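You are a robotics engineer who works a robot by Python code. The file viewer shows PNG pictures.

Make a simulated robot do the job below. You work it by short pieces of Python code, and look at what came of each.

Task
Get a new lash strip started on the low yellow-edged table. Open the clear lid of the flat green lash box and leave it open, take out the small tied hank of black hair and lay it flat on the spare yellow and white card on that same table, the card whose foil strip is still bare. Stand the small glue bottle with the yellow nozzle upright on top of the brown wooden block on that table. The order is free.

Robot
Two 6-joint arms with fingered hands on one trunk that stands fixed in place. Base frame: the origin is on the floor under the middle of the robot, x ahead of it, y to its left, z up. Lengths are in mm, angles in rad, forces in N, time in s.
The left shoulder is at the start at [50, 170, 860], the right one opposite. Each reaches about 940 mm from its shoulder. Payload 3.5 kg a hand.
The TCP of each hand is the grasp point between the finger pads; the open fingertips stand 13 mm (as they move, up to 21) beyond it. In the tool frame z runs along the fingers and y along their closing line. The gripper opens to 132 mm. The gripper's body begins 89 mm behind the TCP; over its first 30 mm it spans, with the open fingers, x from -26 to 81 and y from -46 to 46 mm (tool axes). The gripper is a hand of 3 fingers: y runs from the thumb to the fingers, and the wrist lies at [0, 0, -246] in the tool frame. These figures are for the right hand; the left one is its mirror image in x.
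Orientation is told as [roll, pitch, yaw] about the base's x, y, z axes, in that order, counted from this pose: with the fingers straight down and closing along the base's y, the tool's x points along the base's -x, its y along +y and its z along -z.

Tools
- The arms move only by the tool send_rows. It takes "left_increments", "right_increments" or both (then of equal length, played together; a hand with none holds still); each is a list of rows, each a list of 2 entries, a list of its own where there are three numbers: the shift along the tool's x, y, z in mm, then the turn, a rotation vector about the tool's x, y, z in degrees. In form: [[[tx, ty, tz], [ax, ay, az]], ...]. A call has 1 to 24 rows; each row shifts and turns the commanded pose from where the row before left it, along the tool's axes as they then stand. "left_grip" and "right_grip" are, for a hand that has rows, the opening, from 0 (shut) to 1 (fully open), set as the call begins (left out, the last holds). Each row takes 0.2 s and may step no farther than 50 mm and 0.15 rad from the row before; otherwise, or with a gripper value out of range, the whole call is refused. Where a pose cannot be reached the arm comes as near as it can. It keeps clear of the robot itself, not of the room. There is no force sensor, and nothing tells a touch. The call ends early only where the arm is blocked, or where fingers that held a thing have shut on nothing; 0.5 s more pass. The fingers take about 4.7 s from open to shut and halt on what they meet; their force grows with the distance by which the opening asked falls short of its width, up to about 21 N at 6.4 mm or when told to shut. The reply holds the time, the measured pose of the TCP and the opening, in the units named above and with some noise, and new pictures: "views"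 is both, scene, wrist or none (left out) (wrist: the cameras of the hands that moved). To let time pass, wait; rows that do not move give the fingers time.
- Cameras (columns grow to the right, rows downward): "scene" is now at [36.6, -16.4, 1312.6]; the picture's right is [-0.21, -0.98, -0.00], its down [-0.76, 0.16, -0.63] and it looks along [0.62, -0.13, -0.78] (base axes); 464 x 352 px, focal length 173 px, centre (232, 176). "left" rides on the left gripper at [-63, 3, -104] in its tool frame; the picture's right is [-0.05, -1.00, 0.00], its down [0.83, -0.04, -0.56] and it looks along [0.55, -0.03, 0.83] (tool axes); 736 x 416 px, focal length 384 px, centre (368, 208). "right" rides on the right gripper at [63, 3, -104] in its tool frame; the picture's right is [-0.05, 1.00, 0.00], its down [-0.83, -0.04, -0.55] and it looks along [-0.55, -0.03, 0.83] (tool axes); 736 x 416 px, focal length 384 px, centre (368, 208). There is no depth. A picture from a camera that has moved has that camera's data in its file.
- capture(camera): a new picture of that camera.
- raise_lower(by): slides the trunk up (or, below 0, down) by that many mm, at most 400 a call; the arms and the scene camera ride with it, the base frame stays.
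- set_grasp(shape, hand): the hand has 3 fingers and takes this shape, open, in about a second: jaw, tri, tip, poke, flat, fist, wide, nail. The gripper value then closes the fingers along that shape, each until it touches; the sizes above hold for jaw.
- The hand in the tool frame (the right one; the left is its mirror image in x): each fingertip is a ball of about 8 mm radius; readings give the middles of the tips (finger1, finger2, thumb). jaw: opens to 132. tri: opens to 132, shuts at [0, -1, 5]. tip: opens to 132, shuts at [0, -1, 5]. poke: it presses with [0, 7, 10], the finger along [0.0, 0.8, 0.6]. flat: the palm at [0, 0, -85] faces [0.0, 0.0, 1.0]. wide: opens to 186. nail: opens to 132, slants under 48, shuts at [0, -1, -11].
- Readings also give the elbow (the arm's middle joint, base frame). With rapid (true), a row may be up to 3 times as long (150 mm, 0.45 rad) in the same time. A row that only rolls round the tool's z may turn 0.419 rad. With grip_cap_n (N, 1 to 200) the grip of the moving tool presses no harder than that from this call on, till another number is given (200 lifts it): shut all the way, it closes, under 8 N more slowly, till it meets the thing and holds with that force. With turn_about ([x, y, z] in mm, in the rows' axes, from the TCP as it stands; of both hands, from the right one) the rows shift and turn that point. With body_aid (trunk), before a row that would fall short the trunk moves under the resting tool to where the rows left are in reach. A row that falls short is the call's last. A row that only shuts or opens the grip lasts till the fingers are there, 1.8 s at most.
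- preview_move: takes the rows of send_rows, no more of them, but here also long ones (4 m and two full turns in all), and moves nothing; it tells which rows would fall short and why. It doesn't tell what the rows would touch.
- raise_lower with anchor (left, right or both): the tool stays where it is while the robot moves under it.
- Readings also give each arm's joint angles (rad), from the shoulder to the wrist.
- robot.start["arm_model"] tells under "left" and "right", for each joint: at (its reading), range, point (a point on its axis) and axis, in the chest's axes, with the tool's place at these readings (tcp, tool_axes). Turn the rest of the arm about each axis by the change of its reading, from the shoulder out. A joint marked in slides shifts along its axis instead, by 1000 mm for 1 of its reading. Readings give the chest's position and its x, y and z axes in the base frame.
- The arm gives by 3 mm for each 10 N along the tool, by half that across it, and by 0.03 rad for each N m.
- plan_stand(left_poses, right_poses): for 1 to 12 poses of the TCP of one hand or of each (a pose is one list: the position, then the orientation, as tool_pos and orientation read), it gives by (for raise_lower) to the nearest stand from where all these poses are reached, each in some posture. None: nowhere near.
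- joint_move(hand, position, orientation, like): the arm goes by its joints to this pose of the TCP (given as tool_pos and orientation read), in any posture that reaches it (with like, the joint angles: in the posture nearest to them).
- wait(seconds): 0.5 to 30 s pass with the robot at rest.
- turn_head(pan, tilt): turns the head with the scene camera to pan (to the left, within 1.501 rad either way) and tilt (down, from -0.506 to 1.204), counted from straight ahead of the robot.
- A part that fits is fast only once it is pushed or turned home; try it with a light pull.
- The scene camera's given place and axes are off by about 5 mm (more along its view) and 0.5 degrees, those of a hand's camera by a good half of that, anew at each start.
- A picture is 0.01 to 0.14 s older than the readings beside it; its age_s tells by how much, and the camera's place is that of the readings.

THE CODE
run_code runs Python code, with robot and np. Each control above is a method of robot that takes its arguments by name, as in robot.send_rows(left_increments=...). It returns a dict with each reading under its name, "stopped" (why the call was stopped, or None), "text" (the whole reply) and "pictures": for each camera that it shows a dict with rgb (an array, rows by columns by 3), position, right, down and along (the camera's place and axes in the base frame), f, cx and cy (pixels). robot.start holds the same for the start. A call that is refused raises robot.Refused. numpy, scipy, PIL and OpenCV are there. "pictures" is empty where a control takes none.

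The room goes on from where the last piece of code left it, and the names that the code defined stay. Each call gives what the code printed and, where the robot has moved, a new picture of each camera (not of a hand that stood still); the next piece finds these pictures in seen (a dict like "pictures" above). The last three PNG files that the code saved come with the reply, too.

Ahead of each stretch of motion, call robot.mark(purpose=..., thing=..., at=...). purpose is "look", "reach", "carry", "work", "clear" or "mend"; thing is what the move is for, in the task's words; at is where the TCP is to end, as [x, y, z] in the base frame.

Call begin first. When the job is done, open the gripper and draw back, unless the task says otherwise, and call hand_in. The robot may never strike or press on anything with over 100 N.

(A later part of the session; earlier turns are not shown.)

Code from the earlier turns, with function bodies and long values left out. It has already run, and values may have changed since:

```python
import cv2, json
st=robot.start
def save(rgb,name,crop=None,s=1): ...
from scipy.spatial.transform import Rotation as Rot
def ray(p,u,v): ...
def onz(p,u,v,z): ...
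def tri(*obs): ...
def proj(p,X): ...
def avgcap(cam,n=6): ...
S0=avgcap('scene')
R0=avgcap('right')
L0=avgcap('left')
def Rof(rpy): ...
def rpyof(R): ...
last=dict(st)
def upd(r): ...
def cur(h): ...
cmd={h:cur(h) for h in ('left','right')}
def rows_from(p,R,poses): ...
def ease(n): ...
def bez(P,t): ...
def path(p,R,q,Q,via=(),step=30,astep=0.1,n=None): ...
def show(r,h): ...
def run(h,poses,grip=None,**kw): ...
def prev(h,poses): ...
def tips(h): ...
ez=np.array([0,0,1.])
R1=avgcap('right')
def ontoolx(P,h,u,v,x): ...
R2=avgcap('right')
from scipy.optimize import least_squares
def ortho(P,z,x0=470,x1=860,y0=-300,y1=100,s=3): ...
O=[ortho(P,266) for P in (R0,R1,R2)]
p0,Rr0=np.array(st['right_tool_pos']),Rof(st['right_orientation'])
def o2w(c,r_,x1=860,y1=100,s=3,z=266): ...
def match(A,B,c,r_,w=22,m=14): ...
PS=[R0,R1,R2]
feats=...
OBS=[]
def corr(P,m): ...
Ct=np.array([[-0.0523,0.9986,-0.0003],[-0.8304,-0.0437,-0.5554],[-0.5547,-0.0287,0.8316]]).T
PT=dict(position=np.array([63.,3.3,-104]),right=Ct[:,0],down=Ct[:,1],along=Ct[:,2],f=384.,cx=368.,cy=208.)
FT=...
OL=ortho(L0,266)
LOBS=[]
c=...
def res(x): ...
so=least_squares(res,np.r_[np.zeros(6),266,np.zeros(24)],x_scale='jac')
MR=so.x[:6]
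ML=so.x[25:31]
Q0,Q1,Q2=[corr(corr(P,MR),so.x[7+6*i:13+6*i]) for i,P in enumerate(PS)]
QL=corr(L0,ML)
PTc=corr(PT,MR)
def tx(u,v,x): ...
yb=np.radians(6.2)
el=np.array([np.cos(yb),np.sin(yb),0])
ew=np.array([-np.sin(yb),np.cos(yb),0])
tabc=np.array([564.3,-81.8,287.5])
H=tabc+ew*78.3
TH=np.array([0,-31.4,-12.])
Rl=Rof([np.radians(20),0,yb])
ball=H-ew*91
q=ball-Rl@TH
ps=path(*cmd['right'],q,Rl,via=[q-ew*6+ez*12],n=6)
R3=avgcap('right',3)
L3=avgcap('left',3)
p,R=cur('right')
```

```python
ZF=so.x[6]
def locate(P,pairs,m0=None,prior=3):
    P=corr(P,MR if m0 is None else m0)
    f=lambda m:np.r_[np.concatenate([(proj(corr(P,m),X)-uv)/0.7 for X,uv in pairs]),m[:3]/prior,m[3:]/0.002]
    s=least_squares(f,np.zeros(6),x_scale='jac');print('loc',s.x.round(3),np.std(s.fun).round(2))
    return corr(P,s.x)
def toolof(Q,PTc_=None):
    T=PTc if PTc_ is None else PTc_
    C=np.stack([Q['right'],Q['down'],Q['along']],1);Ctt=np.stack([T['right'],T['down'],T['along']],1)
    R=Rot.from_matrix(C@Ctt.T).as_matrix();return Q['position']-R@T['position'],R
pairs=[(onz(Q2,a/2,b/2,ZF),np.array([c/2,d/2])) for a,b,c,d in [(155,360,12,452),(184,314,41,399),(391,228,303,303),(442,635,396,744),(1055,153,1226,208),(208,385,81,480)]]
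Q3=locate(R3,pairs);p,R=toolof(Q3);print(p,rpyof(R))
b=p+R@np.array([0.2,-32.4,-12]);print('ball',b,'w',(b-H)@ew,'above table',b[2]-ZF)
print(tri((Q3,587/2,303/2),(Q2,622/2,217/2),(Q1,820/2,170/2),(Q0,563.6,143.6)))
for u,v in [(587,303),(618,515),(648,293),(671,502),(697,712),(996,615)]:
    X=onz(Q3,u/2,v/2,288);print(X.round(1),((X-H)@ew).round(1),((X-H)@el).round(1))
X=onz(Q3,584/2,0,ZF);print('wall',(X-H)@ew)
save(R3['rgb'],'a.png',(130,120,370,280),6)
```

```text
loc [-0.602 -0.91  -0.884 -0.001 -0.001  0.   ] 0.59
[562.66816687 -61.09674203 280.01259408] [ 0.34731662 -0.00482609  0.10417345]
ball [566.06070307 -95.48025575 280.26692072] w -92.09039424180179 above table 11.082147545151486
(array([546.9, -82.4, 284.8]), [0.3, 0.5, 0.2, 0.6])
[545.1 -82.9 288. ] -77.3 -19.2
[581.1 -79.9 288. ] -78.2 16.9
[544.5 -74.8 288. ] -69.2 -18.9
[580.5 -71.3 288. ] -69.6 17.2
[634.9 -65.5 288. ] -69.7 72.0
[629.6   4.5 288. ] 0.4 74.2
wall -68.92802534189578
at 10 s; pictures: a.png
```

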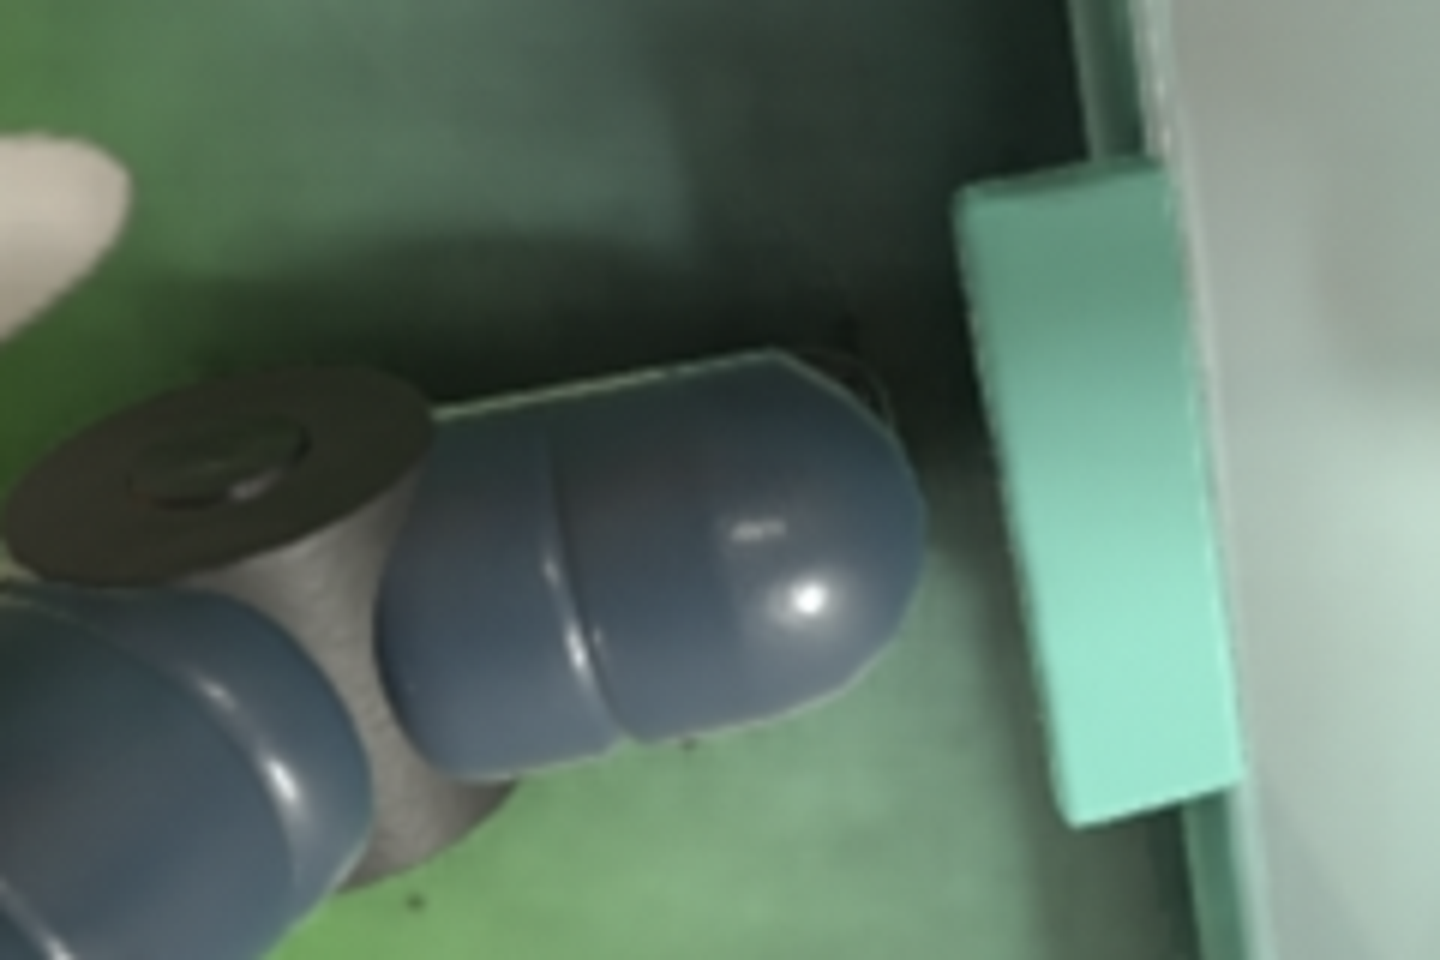

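```python
off=cmd['right'][0]-b     # commanded TCP minus thumb ball centre
def lidpt(th,r_,n=-9.5):
    t=np.radians(th);return H+r_*(-ew*np.cos(t)+ez*np.sin(t))+n*(ew*np.sin(t)+ez*np.cos(t))
pts=[lidpt(0,89.5,-7.8),lidpt(0,86,-8.2),lidpt(0,83,-8.2),lidpt(0,81,-8.2),lidpt(2,80,-8.8),lidpt(5,79.3,-9.3),lidpt(9,78.5),lidpt(14,77.5),lidpt(20,76.5),lidpt(25,75.5)]
ps=[(x+off,Rl) for x in pts]
robot.mark(purpose='work',thing='clear lid of the green lash box',at=ps[-1][0].tolist())
r=run('right',ps)
R4=avgcap('right',3);L4=avgcap('left',3)
print(tips('right'))
save(R4['rgb'],'a.png',None,2);save(L4['rgb'],'b.png',(436,0,736,200),4)
```

```text
right t 12.9 stopped None pos [559.3, -42.3, 307.5] ori [0.349, -0.003, 0.104] w 43.8 tips [[12.3, 30.8, -11.3], [-12.0, 30.8, -11.0], [0.4, -32.6, -11.9]] chest [-0.5, -1.7, 860.0]
  cmd [559.6 -41.5 309.5] [0.349 0.    0.108]
[[544.3998762  -18.63988437 328.61410048]
 [568.55866275 -16.01512797 328.4050871 ]
 [562.50477435 -76.8580424  307.53357063]]
at 13 s; pictures: scene, right, a.png, b.png
```

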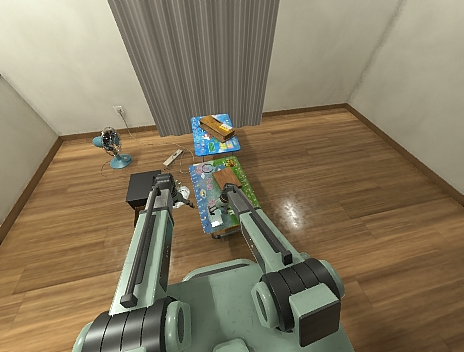

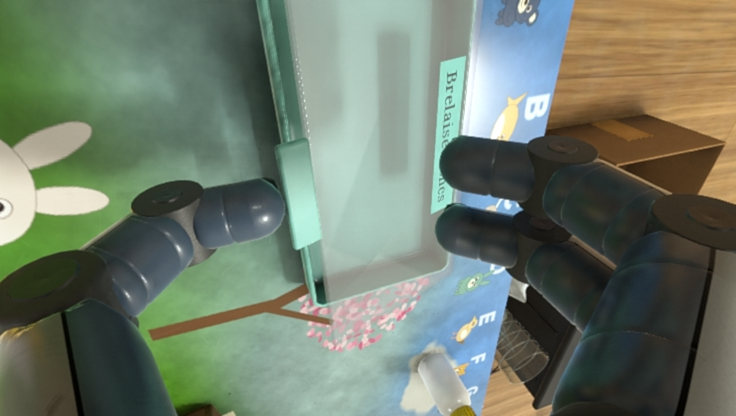

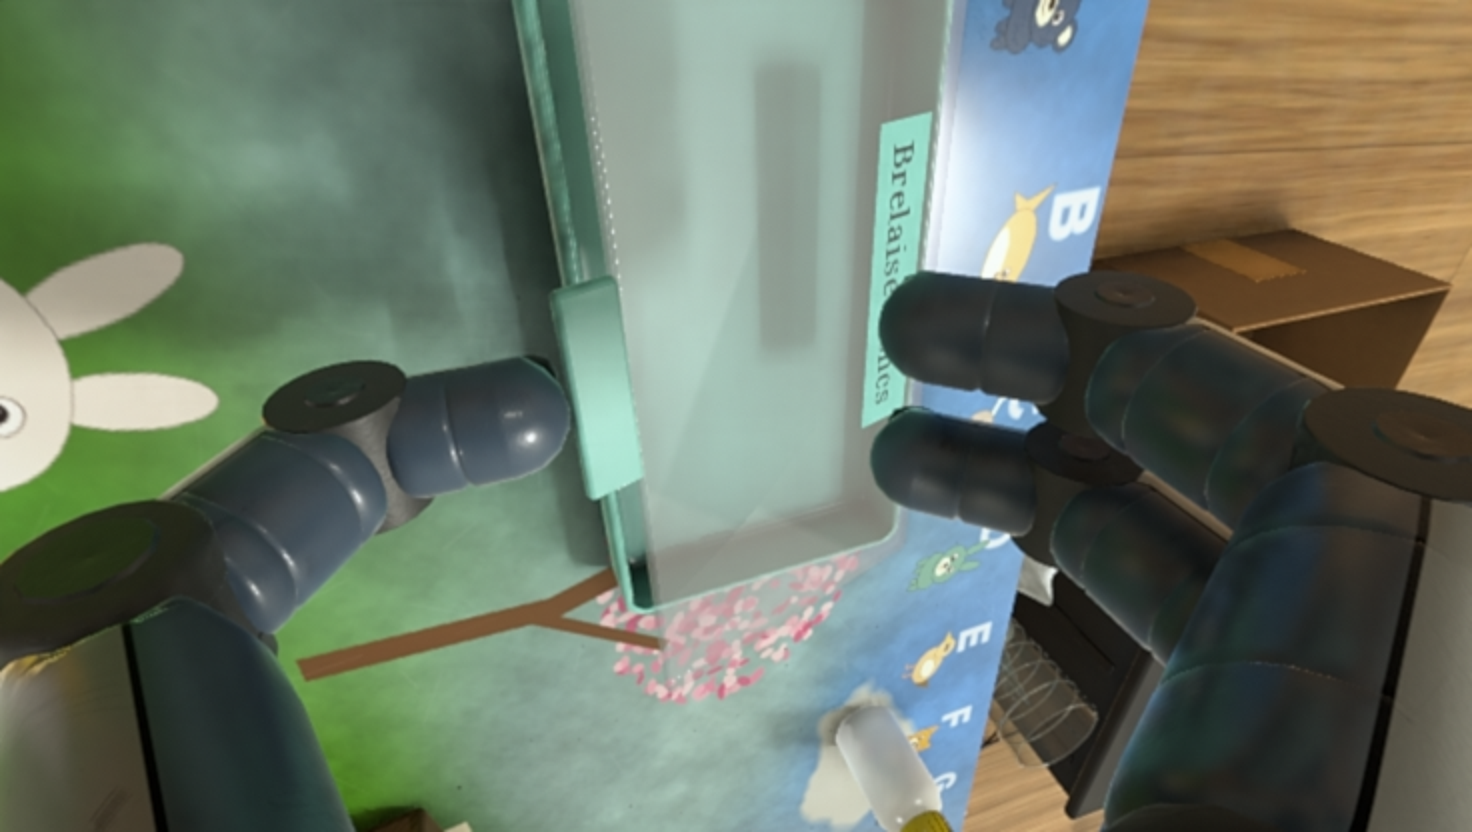

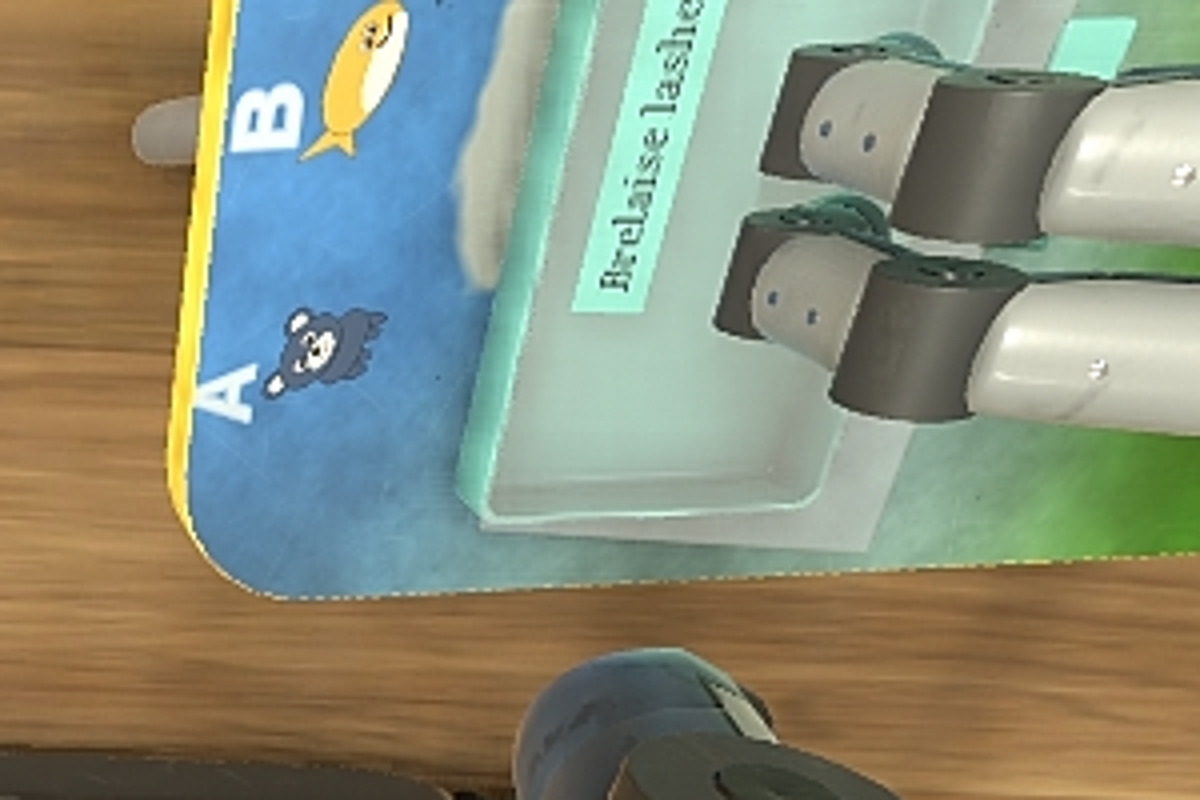

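```python
QL4=corr(L4,ML);print(L4['position'],L0['position'])
a0=onz(QL,567,123,ZF);a1=onz(QL,436+455/4,492/4,ZF);print('box corner',a0,a1,(a1-a0)@ew,(a1-a0)@el)
c0=onz(QL,436+633/4,0,ZF);c1=onz(QL,436+557/4,0,ZF);print('edge',(c0-H)@ew,(c1-H)@ew,(a0-H)@ew,(a1-H)@ew)
pairs=[(onz(Q2,a/2,b_/2,ZF),np.array([c/2,d/2])) for a,b_,c,d in [(391,228,183,257),(442,635,301,670),(1055,153,1055,184)]]
Q4=locate(R4,pairs);p,R=toolof(Q4);print(p,rpyof(R))
b=p+R@np.array([0.2,-32.4,-12]);print('ball',b,'w',(b-H)@ew)
X,e=tri((Q4,597/2,500/2),(QL,436+1136/4,19/4));print('tab far outer',X,e,(X-H)@ew)
def onplane(P,u,v,X0,n):
    o,d=ray(P,u,v);return o+d*((X0-o)@n)/(d@n)
for P,u,v,l in [(QL,436+867/4,550/4,-75),(QL,436+481/4,529/4,-75),(Q4,597/2,500/2,17),(Q4,560/2,294/2,-19),(Q4,552/2,290/2,-19),(QL,436+1136/4,19/4,17)]:
    X=onplane(P,u,v,H+el*l,el);print(((X-H)@ew).round(1),X[2].round(1))
save(R4['rgb'],'a.png',(130,120,370,320),6)
```

```text
[598.2 164.4 588.6] [598.2 164.4 588.4]
box corner [482.23677721 -13.9908092  269.18477317] [481.46361992   1.00211099 269.18477317] 14.988726551619282 0.8505906509035585
edge -0.16897152249510144 13.743352769005645 -2.0246524132403945 12.964074138378887
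loc [-0.756  0.497  0.446 -0.001 -0.001  0.001] 0.68
[560.69943186 -41.15713057 307.41690634] [ 0.34777131 -0.00425882  0.10447104]
ball [564.10242165 -75.53972308 307.65563782] w -72.05500133556191
tab far outer [580.3 -62.3 309.7] [0.3, 0.3] -60.642045893836205
-53.5 305.5
13.7 285.8
-60.5 310.7
-60.1 311.1
-60.9 309.3
-67.5 301.6
at 13 s; pictures: a.png
```

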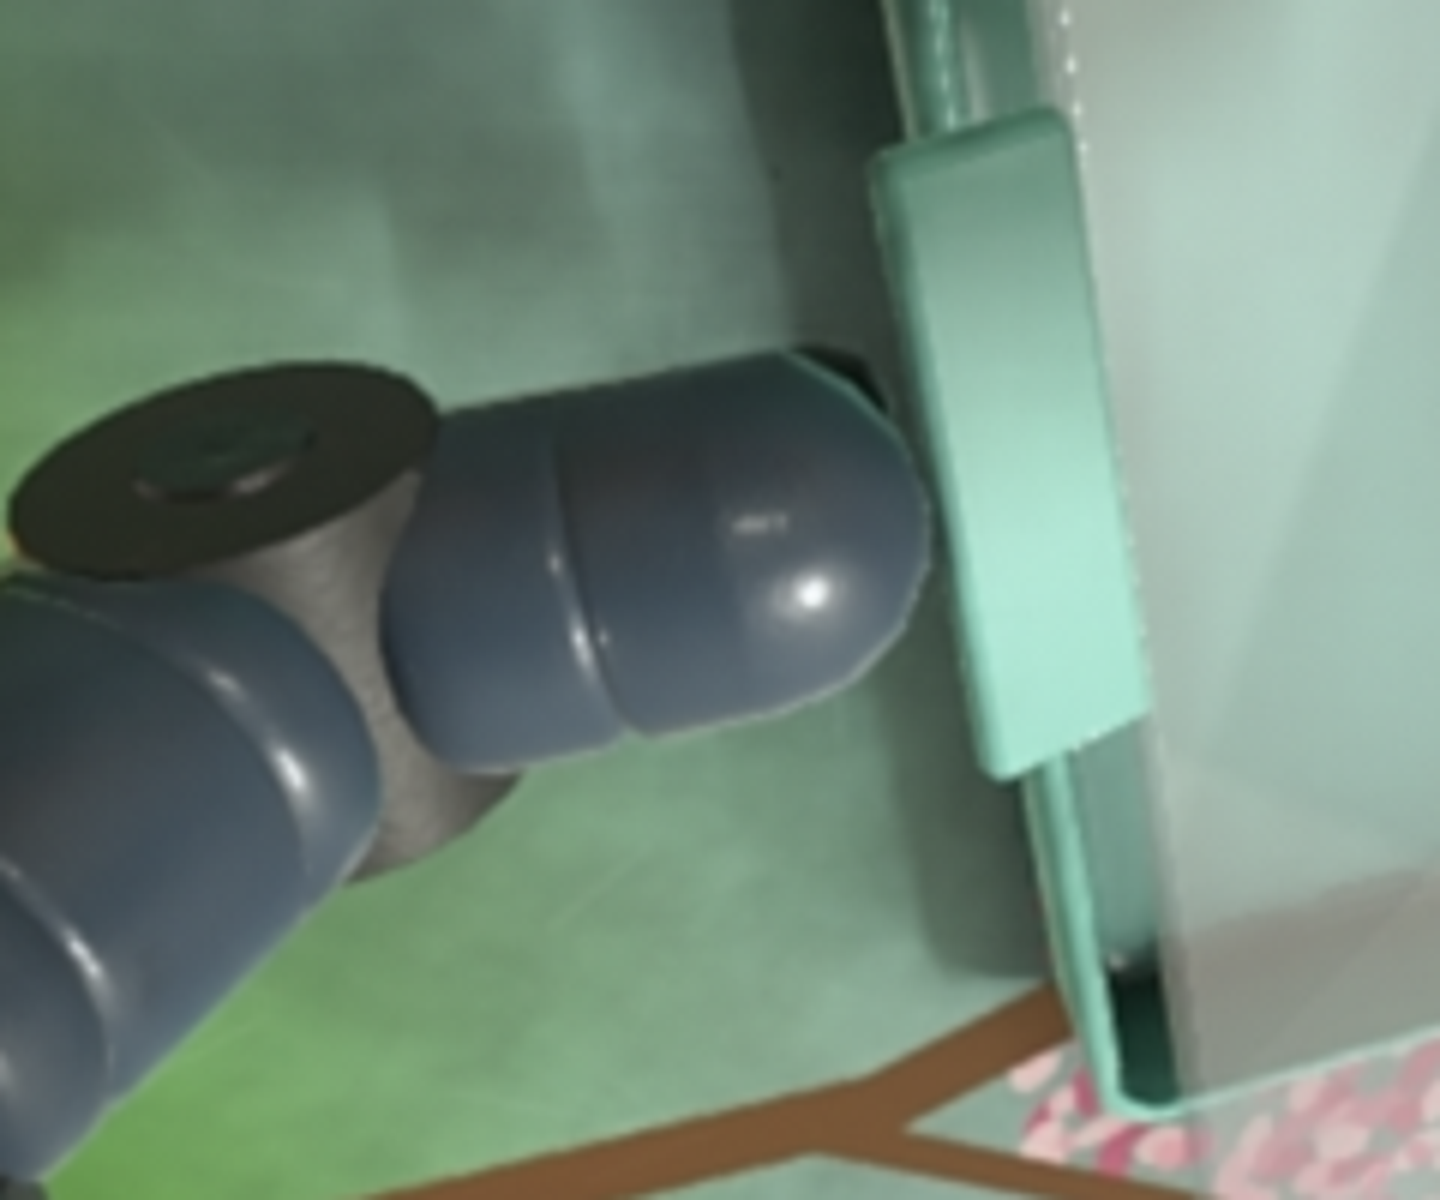

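```python
H0=H.copy();H=H0+ew*14.0;H[2]=286.2
off=cmd['right'][0]-b
print(lidpt(17.3,88.5,-5.1)-b)
dl=((b-H)@el)*el;H=H+dl
pts=[lidpt(14.3,88.5,-5.1),lidpt(11.5,88.5,-5.1)]
ps=[(x+off,Rl) for x in pts]
robot.mark(purpose='mend',thing='clear lid of the green lash box',at=ps[-1][0].tolist())
r=run('right',ps)
R5=avgcap('right',3);L5=avgcap('left',3)
print(tips('right'))
save(R5['rgb'],'a.png',None,2);save(L5['rgb'],'b.png',(436,0,736,200),4)
```

```text
[-0.4814198  -0.00999275 -0.00724154]
right t 13.7 stopped None pos [560.1, -43.4, 299.4] ori [0.349, -0.003, 0.104] w 43.8 tips [[12.3, 30.8, -11.3], [-12.0, 30.8, -11.0], [0.4, -32.6, -11.9]] chest [-0.5, -1.8, 860.0]
  cmd [559.8 -43.2 300.7] [0.349 0.    0.108]
[[545.1998762  -19.73988437 320.51410048]
 [569.35866275 -17.11512797 320.3050871 ]
 [563.30477435 -77.9580424  299.43357063]]
at 14 s; pictures: scene, right, a.png, b.png
```

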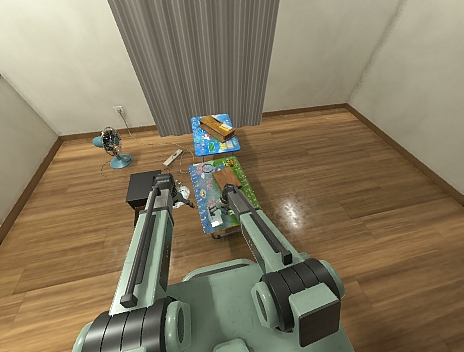

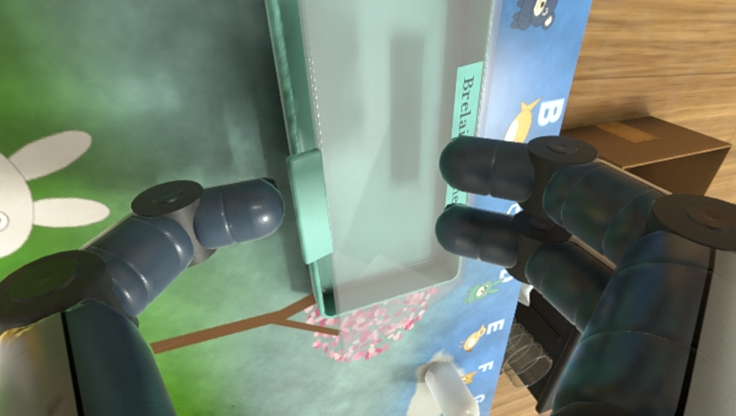

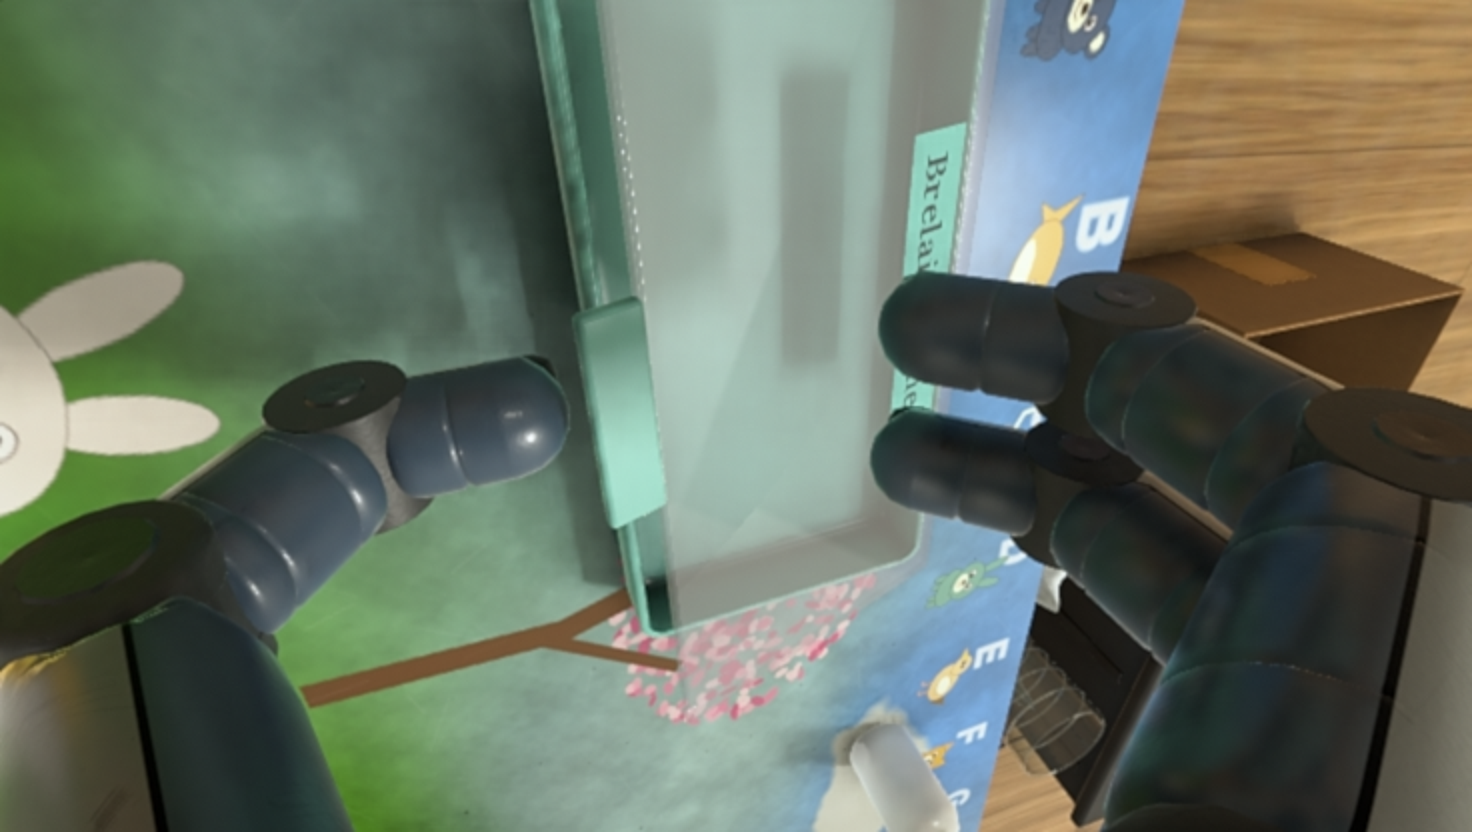

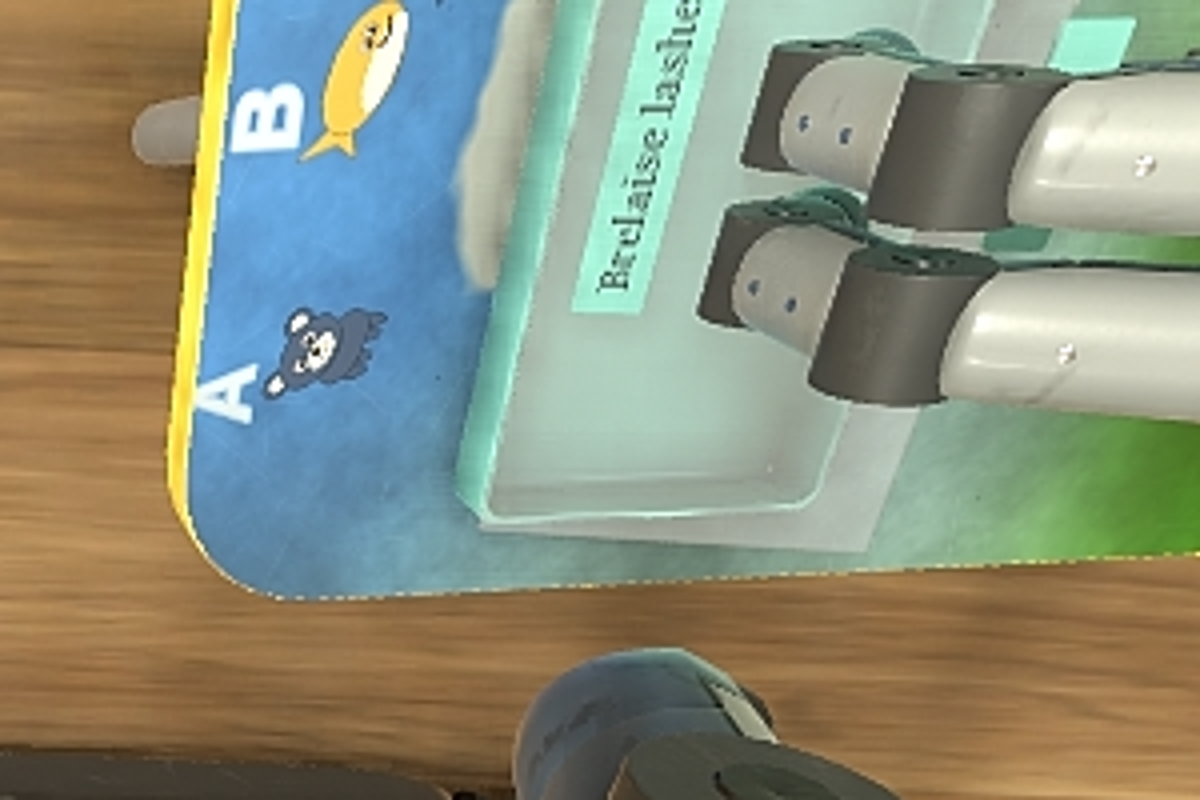

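```python
pts=[lidpt(17.3,83,-13.3),lidpt(17.5,77,-12.8),lidpt(20,74,-12),lidpt(26,73,-11)]+[lidpt(t,73-(t-26)*0.11,-10.5) for t in (34,43,52,61,69,75)]
ps=[(x+off,Rl) for x in pts]
robot.mark(purpose='work',thing='clear lid of the green lash box',at=ps[-1][0].tolist())
r=run('right',ps)
R6=avgcap('right',3);L6=avgcap('left',3)
print(tips('right'))
save(R6['rgb'],'a.png',None,2);save(L6['rgb'],'b.png',(436,0,736,200),4)
```

```text
right t 16.2 stopped None pos [554.6, 15.9, 348.6] ori [0.349, -0.003, 0.104] w 43.8 tips [[12.3, 30.8, -11.3], [-12.0, 30.8, -11.0], [0.4, -32.6, -11.9]] chest [-0.5, -1.7, 860.0]
  cmd [553.3  16.6 350.6] [0.349 0.    0.108]
[[539.6998762   39.56011563 369.71410048]
 [563.85866275  42.18487203 369.5050871 ]
 [557.80477435 -18.6580424  348.63357063]]
at 16 s; pictures: scene, right, a.png, b.png
```

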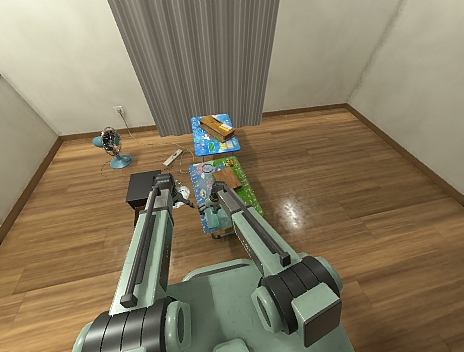

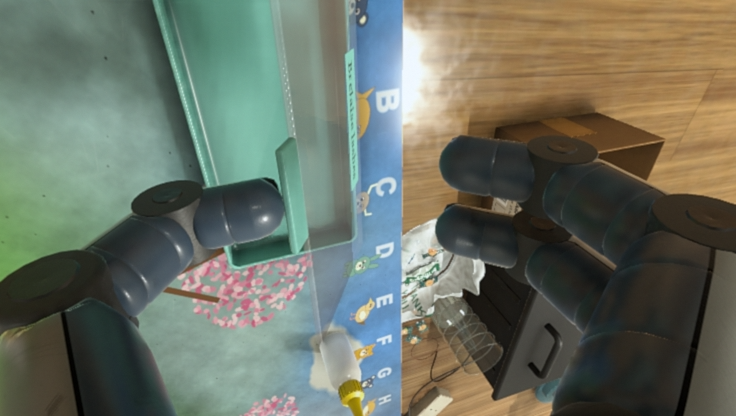

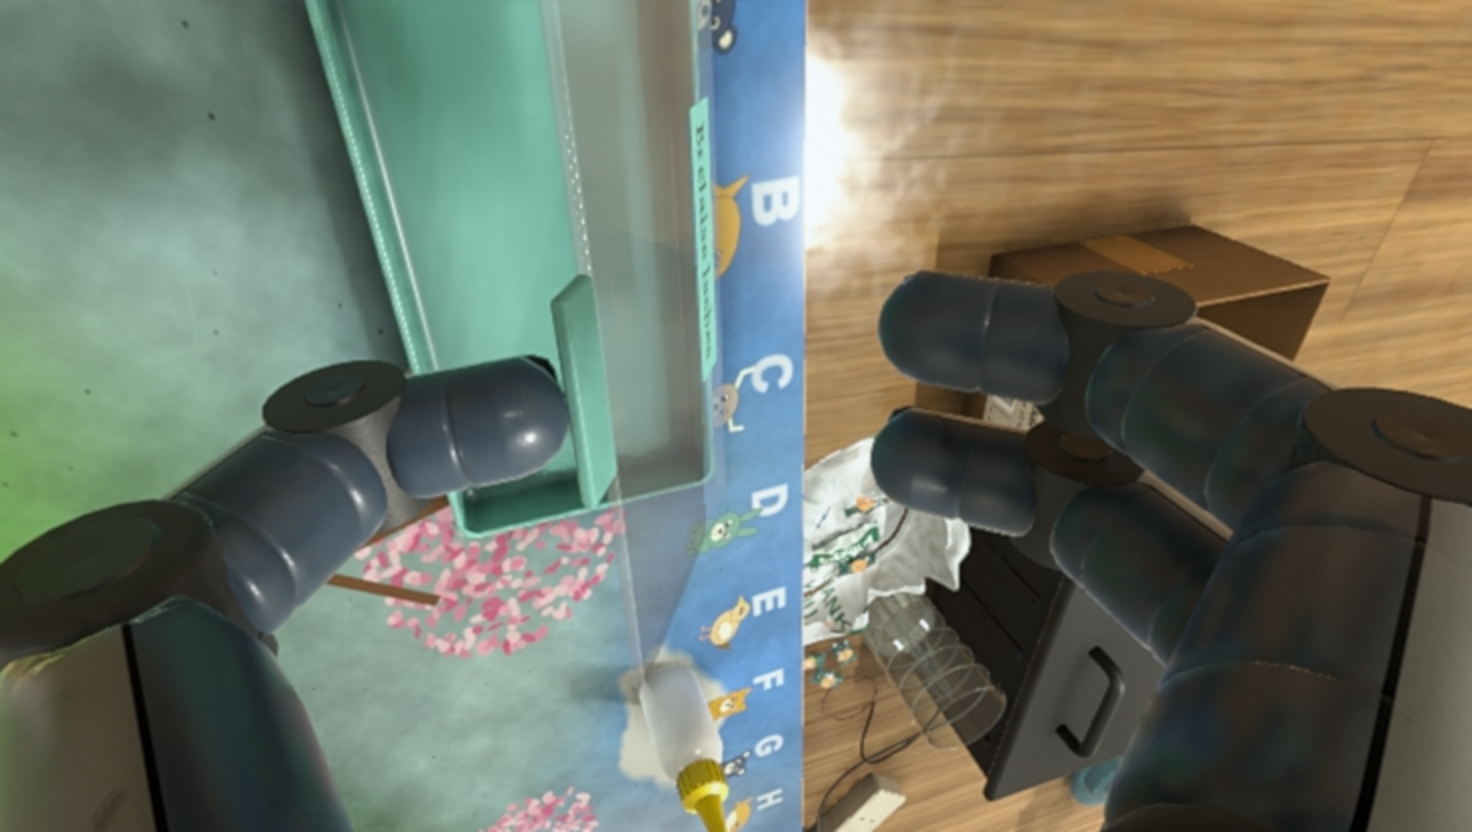

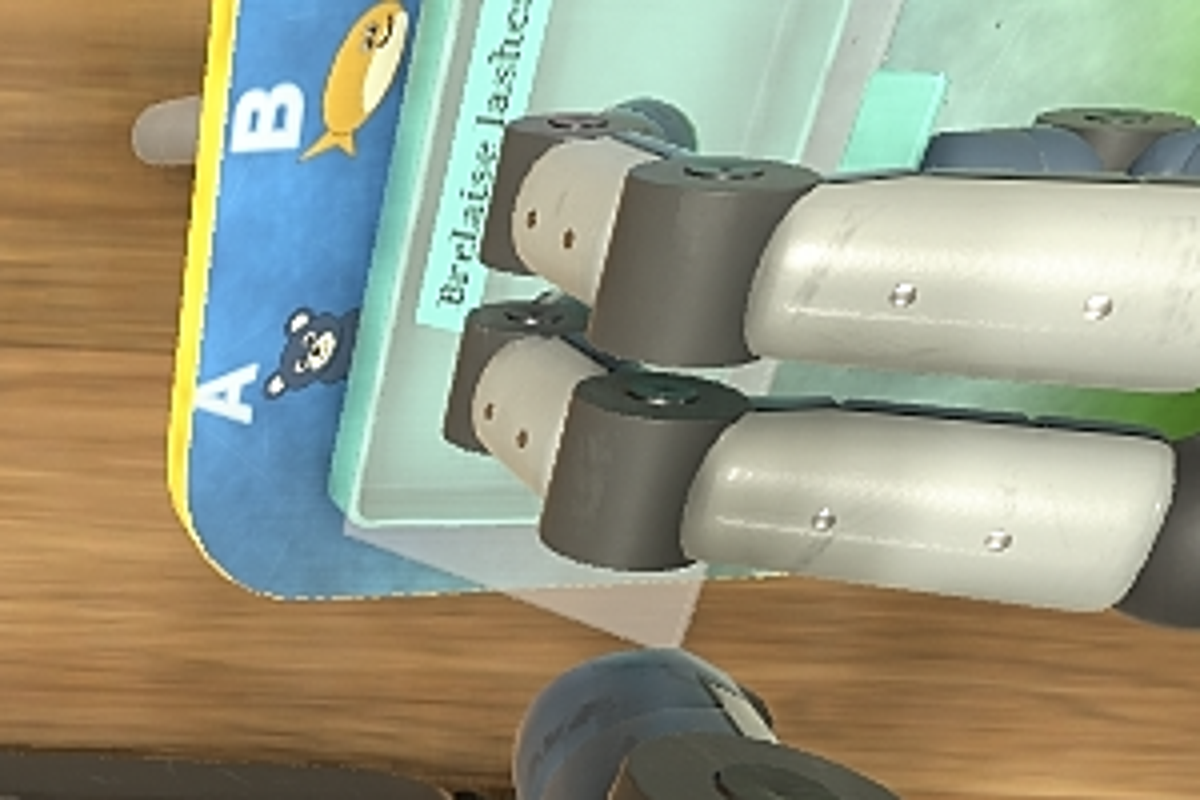

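```python
a2=onz(QL,436+328/4,497/4,ZF);print('box corner',a2,(a2-a0)@ew,(a2-a0)@el)
c2=onz(QL,436+421/4,0,ZF);print('edge',(c2-H0)@ew,(a2-H0)@ew)
pairs=[(onz(Q2,a/2,b_/2,ZF),np.array([c/2,d/2])) for a,b_,c,d in [(1055,153,749,174),(745,586,437,599),(965,640,768,680)]]+[(onz(Q4,950/2,566/2,ZF),np.array([720/2,532/2]))]
Q6=locate(R6,pairs);p,R=toolof(Q6);print(p,rpyof(R))
b=p+R@np.array([0.2,-32.4,-12]);print('ball',b,'w',(b-H0)@ew)
X,e=tri((Q6,597/2,505/2),(QL,436+940/4,74/4));print('tab far outer',X,e,(X-H0)@ew,(X-H0)@el)
for nm,P,u,v,l in [('lid near outer',QL,436+680/4,650/4,-75),('hinge near',QL,436+345/4,532/4,-75),('tab far',Q6,597/2,505/2,17),('tab near',Q6,555/2,305/2,-19),('tab near in',Q6,586/2,274/2,-19),('box far right top',Q6,458/2,538/2,74),('box far left top',Q6,714/2,480/2,74),('lid far outer',Q6,640/2,690/2,74)]:
    X=onplane(P,u,v,H0+el*l,el);print(nm,((X-H0)@ew).round(1),X[2].round(1))
save(R6['rgb'],'a.png',(130,120,400,360),5)
save(R5['rgb'],'b.png',(200,100,400,330),5)
print(last['text'])
```

```text
box corner [478.91148761  28.29571481 269.18477317] 42.39831773963464 1.2610774811449406
edge 38.64260485739762 40.37366532639425
loc [ 0.082 -0.165  0.289  0.     0.001 -0.002] 0.94
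[554.70230186  17.2636525  348.65578692] [ 0.34760925 -0.00385241  0.10642327]
ball [558.17247863 -17.11218402 348.90019921] w -13.328777021663301
tab far outer [574.8  -4.2 352. ] [0.5, 0.5] -2.2878784306615603 18.819335124496707
lid near outer 1.4 342.5
hinge near 41.2 283.7
tab far -2.0 353.6
tab near -2.6 356.3
tab near in 2.9 348.2
box far right top -33.1 283.0
box far left top 36.2 286.8
lid far outer -0.1 346.2
time_s: 16.2
left_tool_pos: [534.8, 161.0, 485.2]
left_orientation: [-0.001, -0.001, -0.001]
left_width: 131.9
left_shape: jaw
left_fingertips: [[-11.4, 74.8, 5.6], [12.7, 74.3, 5.2], [-0.3, -74.8, 3.9]]
left_joint angles: [-0.019, 1.312, 0.0, 0.082, 0.0, -1.312, 1.59]
left_elbow: [438.2, 162.0, 758.5]
right_tool_pos: [554.6, 15.9, 348.6]
right_orientation: [0.349, -0.003, 0.104]
right_width: 43.8
right_shape: nail
right_fingertips: [[12.3, 30.8, -11.3], [-12.0, 30.8, -11.0], [0.4, -32.6, -11.9]]
right_joint angles: [-0.195, 1.08, 0.0, 0.173, 0.396, -1.079, -1.669]
right_elbow: [477.2, -86.2, 629.8]
right joints allow a turn about the tool's z of: [4.538, -1.222]
trunk travel left (down, up): [-345.0, 365.0]
chest position: [-0.5, -1.7, 860.0]
chest axes: [[1.0, 0.0, -0.0001], [0.0, 1.0, -0.0001], [0.0001, 0.0001, 1.0]]
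head pan, tilt: [-0.209, 0.89]
at 16 s; pictures: a.png, b.png
```

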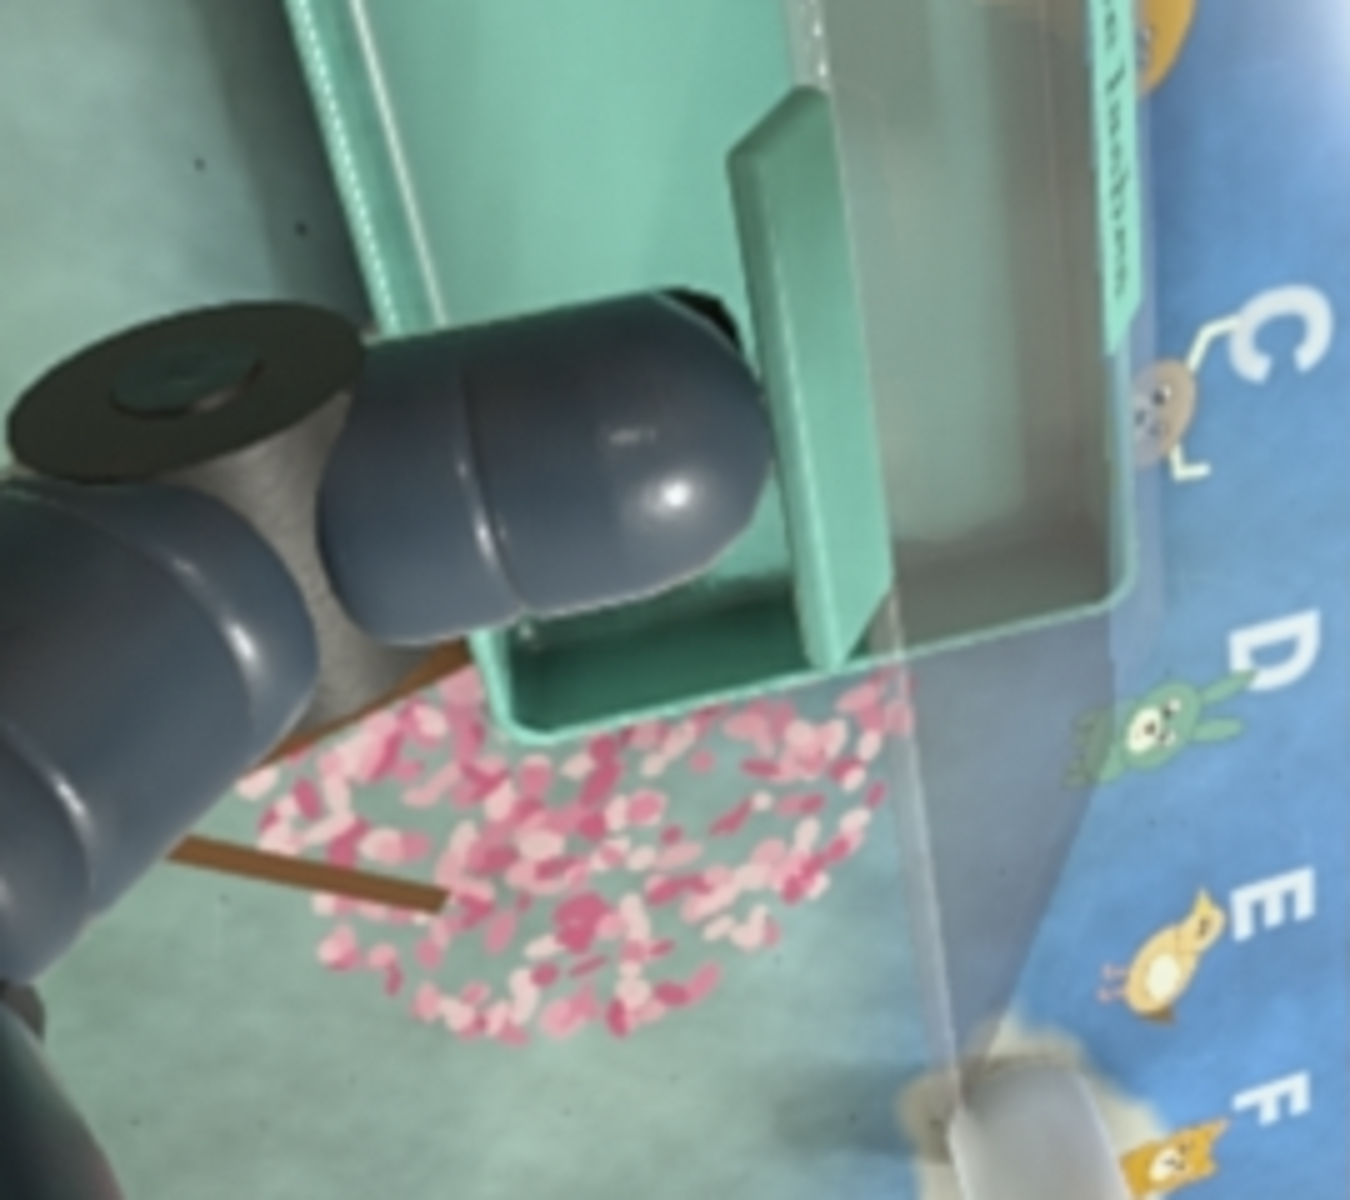

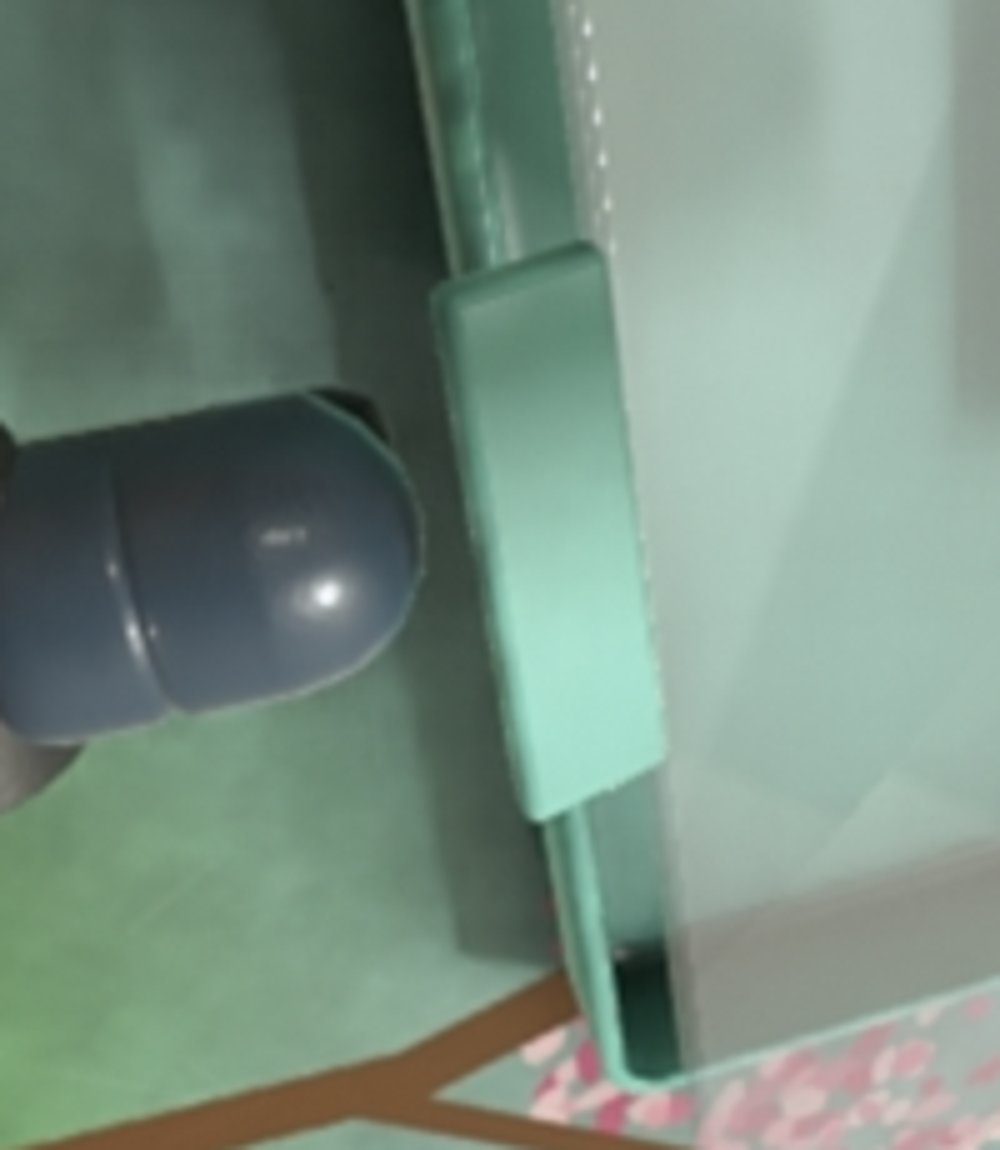

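```python
print('cabinet far corner',tri((Q6,990/2,798/2),(Q2,1016/2,757/2),(S0,160.7,170.2)))
zc=tri((Q6,990/2,798/2),(Q2,1016/2,757/2),(S0,160.7,170.2))[0][2]
for u,v in [(131,174.3),(126,201),(147,197.7)]: print(onz(S0,u,v,zc).round(0))
print('bottle cap top',tri((Q6,704/2,797/2),(Q2,400+725/8,290+680/8)),tri((Q6,704/2,797/2),(Q2,400+725/8,290+680/8),(Q1,1104/2,746/2)))
# present box frame
yb2=yb+np.arctan2(41.2-37.0,150);print(np.degrees(yb2))
H6=H0+ew*39.0+el*0.5;H6[2]=286.0
PIN=np.array([0,-1,-11.])
def lidpose(Hh,yaw,th,r_=64,dth=0):
    e_w=np.array([-np.sin(yaw),np.cos(yaw),0]);t=np.radians(th)
    Q=Rof([np.radians(90-th-dth),0,yaw])
    return Hh+r_*(-e_w*np.cos(t)+ez*np.sin(t))+0.7*(e_w*np.sin(t)+ez*np.cos(t))-Q@PIN,Q
print(lidpose(H6,yb2,57.5)[0],cmd['right'][0],p)
He=H0.copy();He[2]=286
prev('right',[lidpose(H6,yb2,57.5)]+[lidpose(H6+(He-H6)*s,yb2+(yb-yb2)*s,57.5+52.5*s) for s in np.linspace(.1,1,10)])
```

```text
cabinet far corner (array([1168.7,  389. ,  145.3]), [5.3, 6.1, 11.4])
[1163.  647.  145.]
[887. 645. 145.]
[884. 488. 145.]
bottle cap top (array([729.9,  31.4, 315.5]), [0.4, 0.4]) (array([729. ,  31.2, 316. ]), [0.4, 0.6, 0.4])
7.8038627711549315
[555.80072904   8.07524867 331.61315596] [553.33953348  16.5655175  350.62696244] [554.70230186  17.2636525  348.65578692]
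right hand would fall short: row 10, 11 (row 10: the arm would meet the other arm; short by 1.0 mm and 0.052 rad; the last pose is in reach with the trunk moved by -250.0 mm; with body_aid the robot looks for a place from which the rows are in reach)
right fingertips at the last pose, as now bent (base frame): [[540.0, 47.0, 334.0], [563.0, 49.0, 334.0], [558.0, -11.0, 356.0]]
at 16 s; pictures: scene
```

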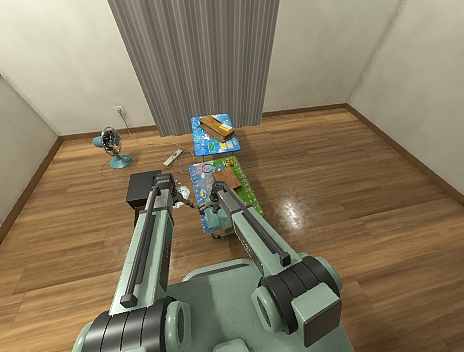

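```python
def run2(pl,pr,gl=None,gr=None,**kw):
    a={'left_increments':rows_from(*cmd['left'],pl),'right_increments':rows_from(*cmd['right'],pr)}
    if gl is not None:a['left_grip']=gl
    if gr is not None:a['right_grip']=gr
    r=upd(robot.send_rows(**a,**kw))
    for h,ps in (('left',pl),('right',pr)):
        cmd[h]=ps[-1] if r['stopped'] is None else cur(h)
        show(r,h);print('  cmd',np.round(cmd[h][0],1),rpyof(cmd[h][1]).round(3))
    if r['stopped']: print(r['text'])
    return r
OFF=np.array([-1,-0.4,1.0])
q,Q=lidpose(H6,yb2,57.5);q=q+OFF
pr=path(*cmd['right'],q,Q,n=5)
pl=path(*cmd['left'],cmd['left'][0]+np.array([0,50,0]),cmd['left'][1],n=5)
robot.mark(purpose='mend',thing='clear lid of the green lash box',at=q.tolist())
r=run2(pl,pr,gl=0.42)
r=run('right',[(q,Q)],grip=0,grip_cap_n=6)
print(r['text'])
R7=avgcap('right',3);L7=avgcap('left',3)
save(R7['rgb'],'a.png',None,2);save(L7['rgb'],'b.png',(436,0,736,200),4)
```

```text
left t 17.8 stopped None pos [535.4, 210.7, 485.1] ori [-0.001, -0.001, -0.001] w 58.6 tips [[-11.8, 35.8, 5.2], [12.1, 36.5, 5.3], [-0.3, -40.7, 3.4]] chest [-0.5, -1.7, 860.0]
  cmd [534.7 211.  484.9] [-0.001 -0.001 -0.001]
right t 17.8 stopped None pos [555.1, 7.6, 331.7] ori [0.567, -0.008, 0.129] w 43.8 tips [[12.3, 30.8, -11.3], [-12.0, 30.8, -11.0], [0.4, -32.6, -11.9]] chest [-0.5, -1.7, 860.0]
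  cmd [554.8   7.7 332.6] [0.567 0.    0.136]
right t 22.4 stopped None pos [555.4, 7.6, 332.0] ori [0.567, -0.008, 0.129] w 22.1 tips [[12.4, 1.1, -12.5], [-11.8, 1.1, -11.8], [-0.2, -30.7, -9.8]] chest [-0.5, -1.7, 860.0]
  cmd [554.8   7.7 332.6] [0.567 0.    0.136]
time_s: 22.4
left_tool_pos: [535.6, 210.9, 484.6]
left_orientation: [-0.001, -0.001, -0.001]
left_width: 55.0
left_shape: jaw
left_fingertips: [[-12.0, 34.2, 4.7], [11.9, 34.2, 5.3], [-0.3, -36.8, 4.4]]
left_joint angles: [0.086, 1.312, 0.0, 0.084, 0.0, -1.312, 1.485]
left_elbow: [437.4, 204.4, 757.1]
right_tool_pos: [555.4, 7.6, 332.0]
right_orientation: [0.567, -0.008, 0.129]
right_width: 22.1
right_shape: nail
right_fingertips: [[12.4, 1.1, -12.5], [-11.8, 1.1, -11.8], [-0.2, -30.7, -9.8]]
right_joint angles: [-0.087, 1.023, 0.0, 0.194, 0.635, -1.131, -1.923]
right_elbow: [488.4, -128.0, 594.0]
right joints allow a turn about the tool's z of: [4.887, -1.047]
trunk travel left (down, up): [-345.0, 365.0]
chest position: [-0.5, -1.7, 860.0]
chest axes: [[1.0, 0.0, -0.0001], [0.0, 1.0, -0.0001], [0.0001, 0.0001, 1.0]]
head pan, tilt: [-0.209, 0.89]
at 23 s; pictures: scene, right, left, a.png, b.png
```

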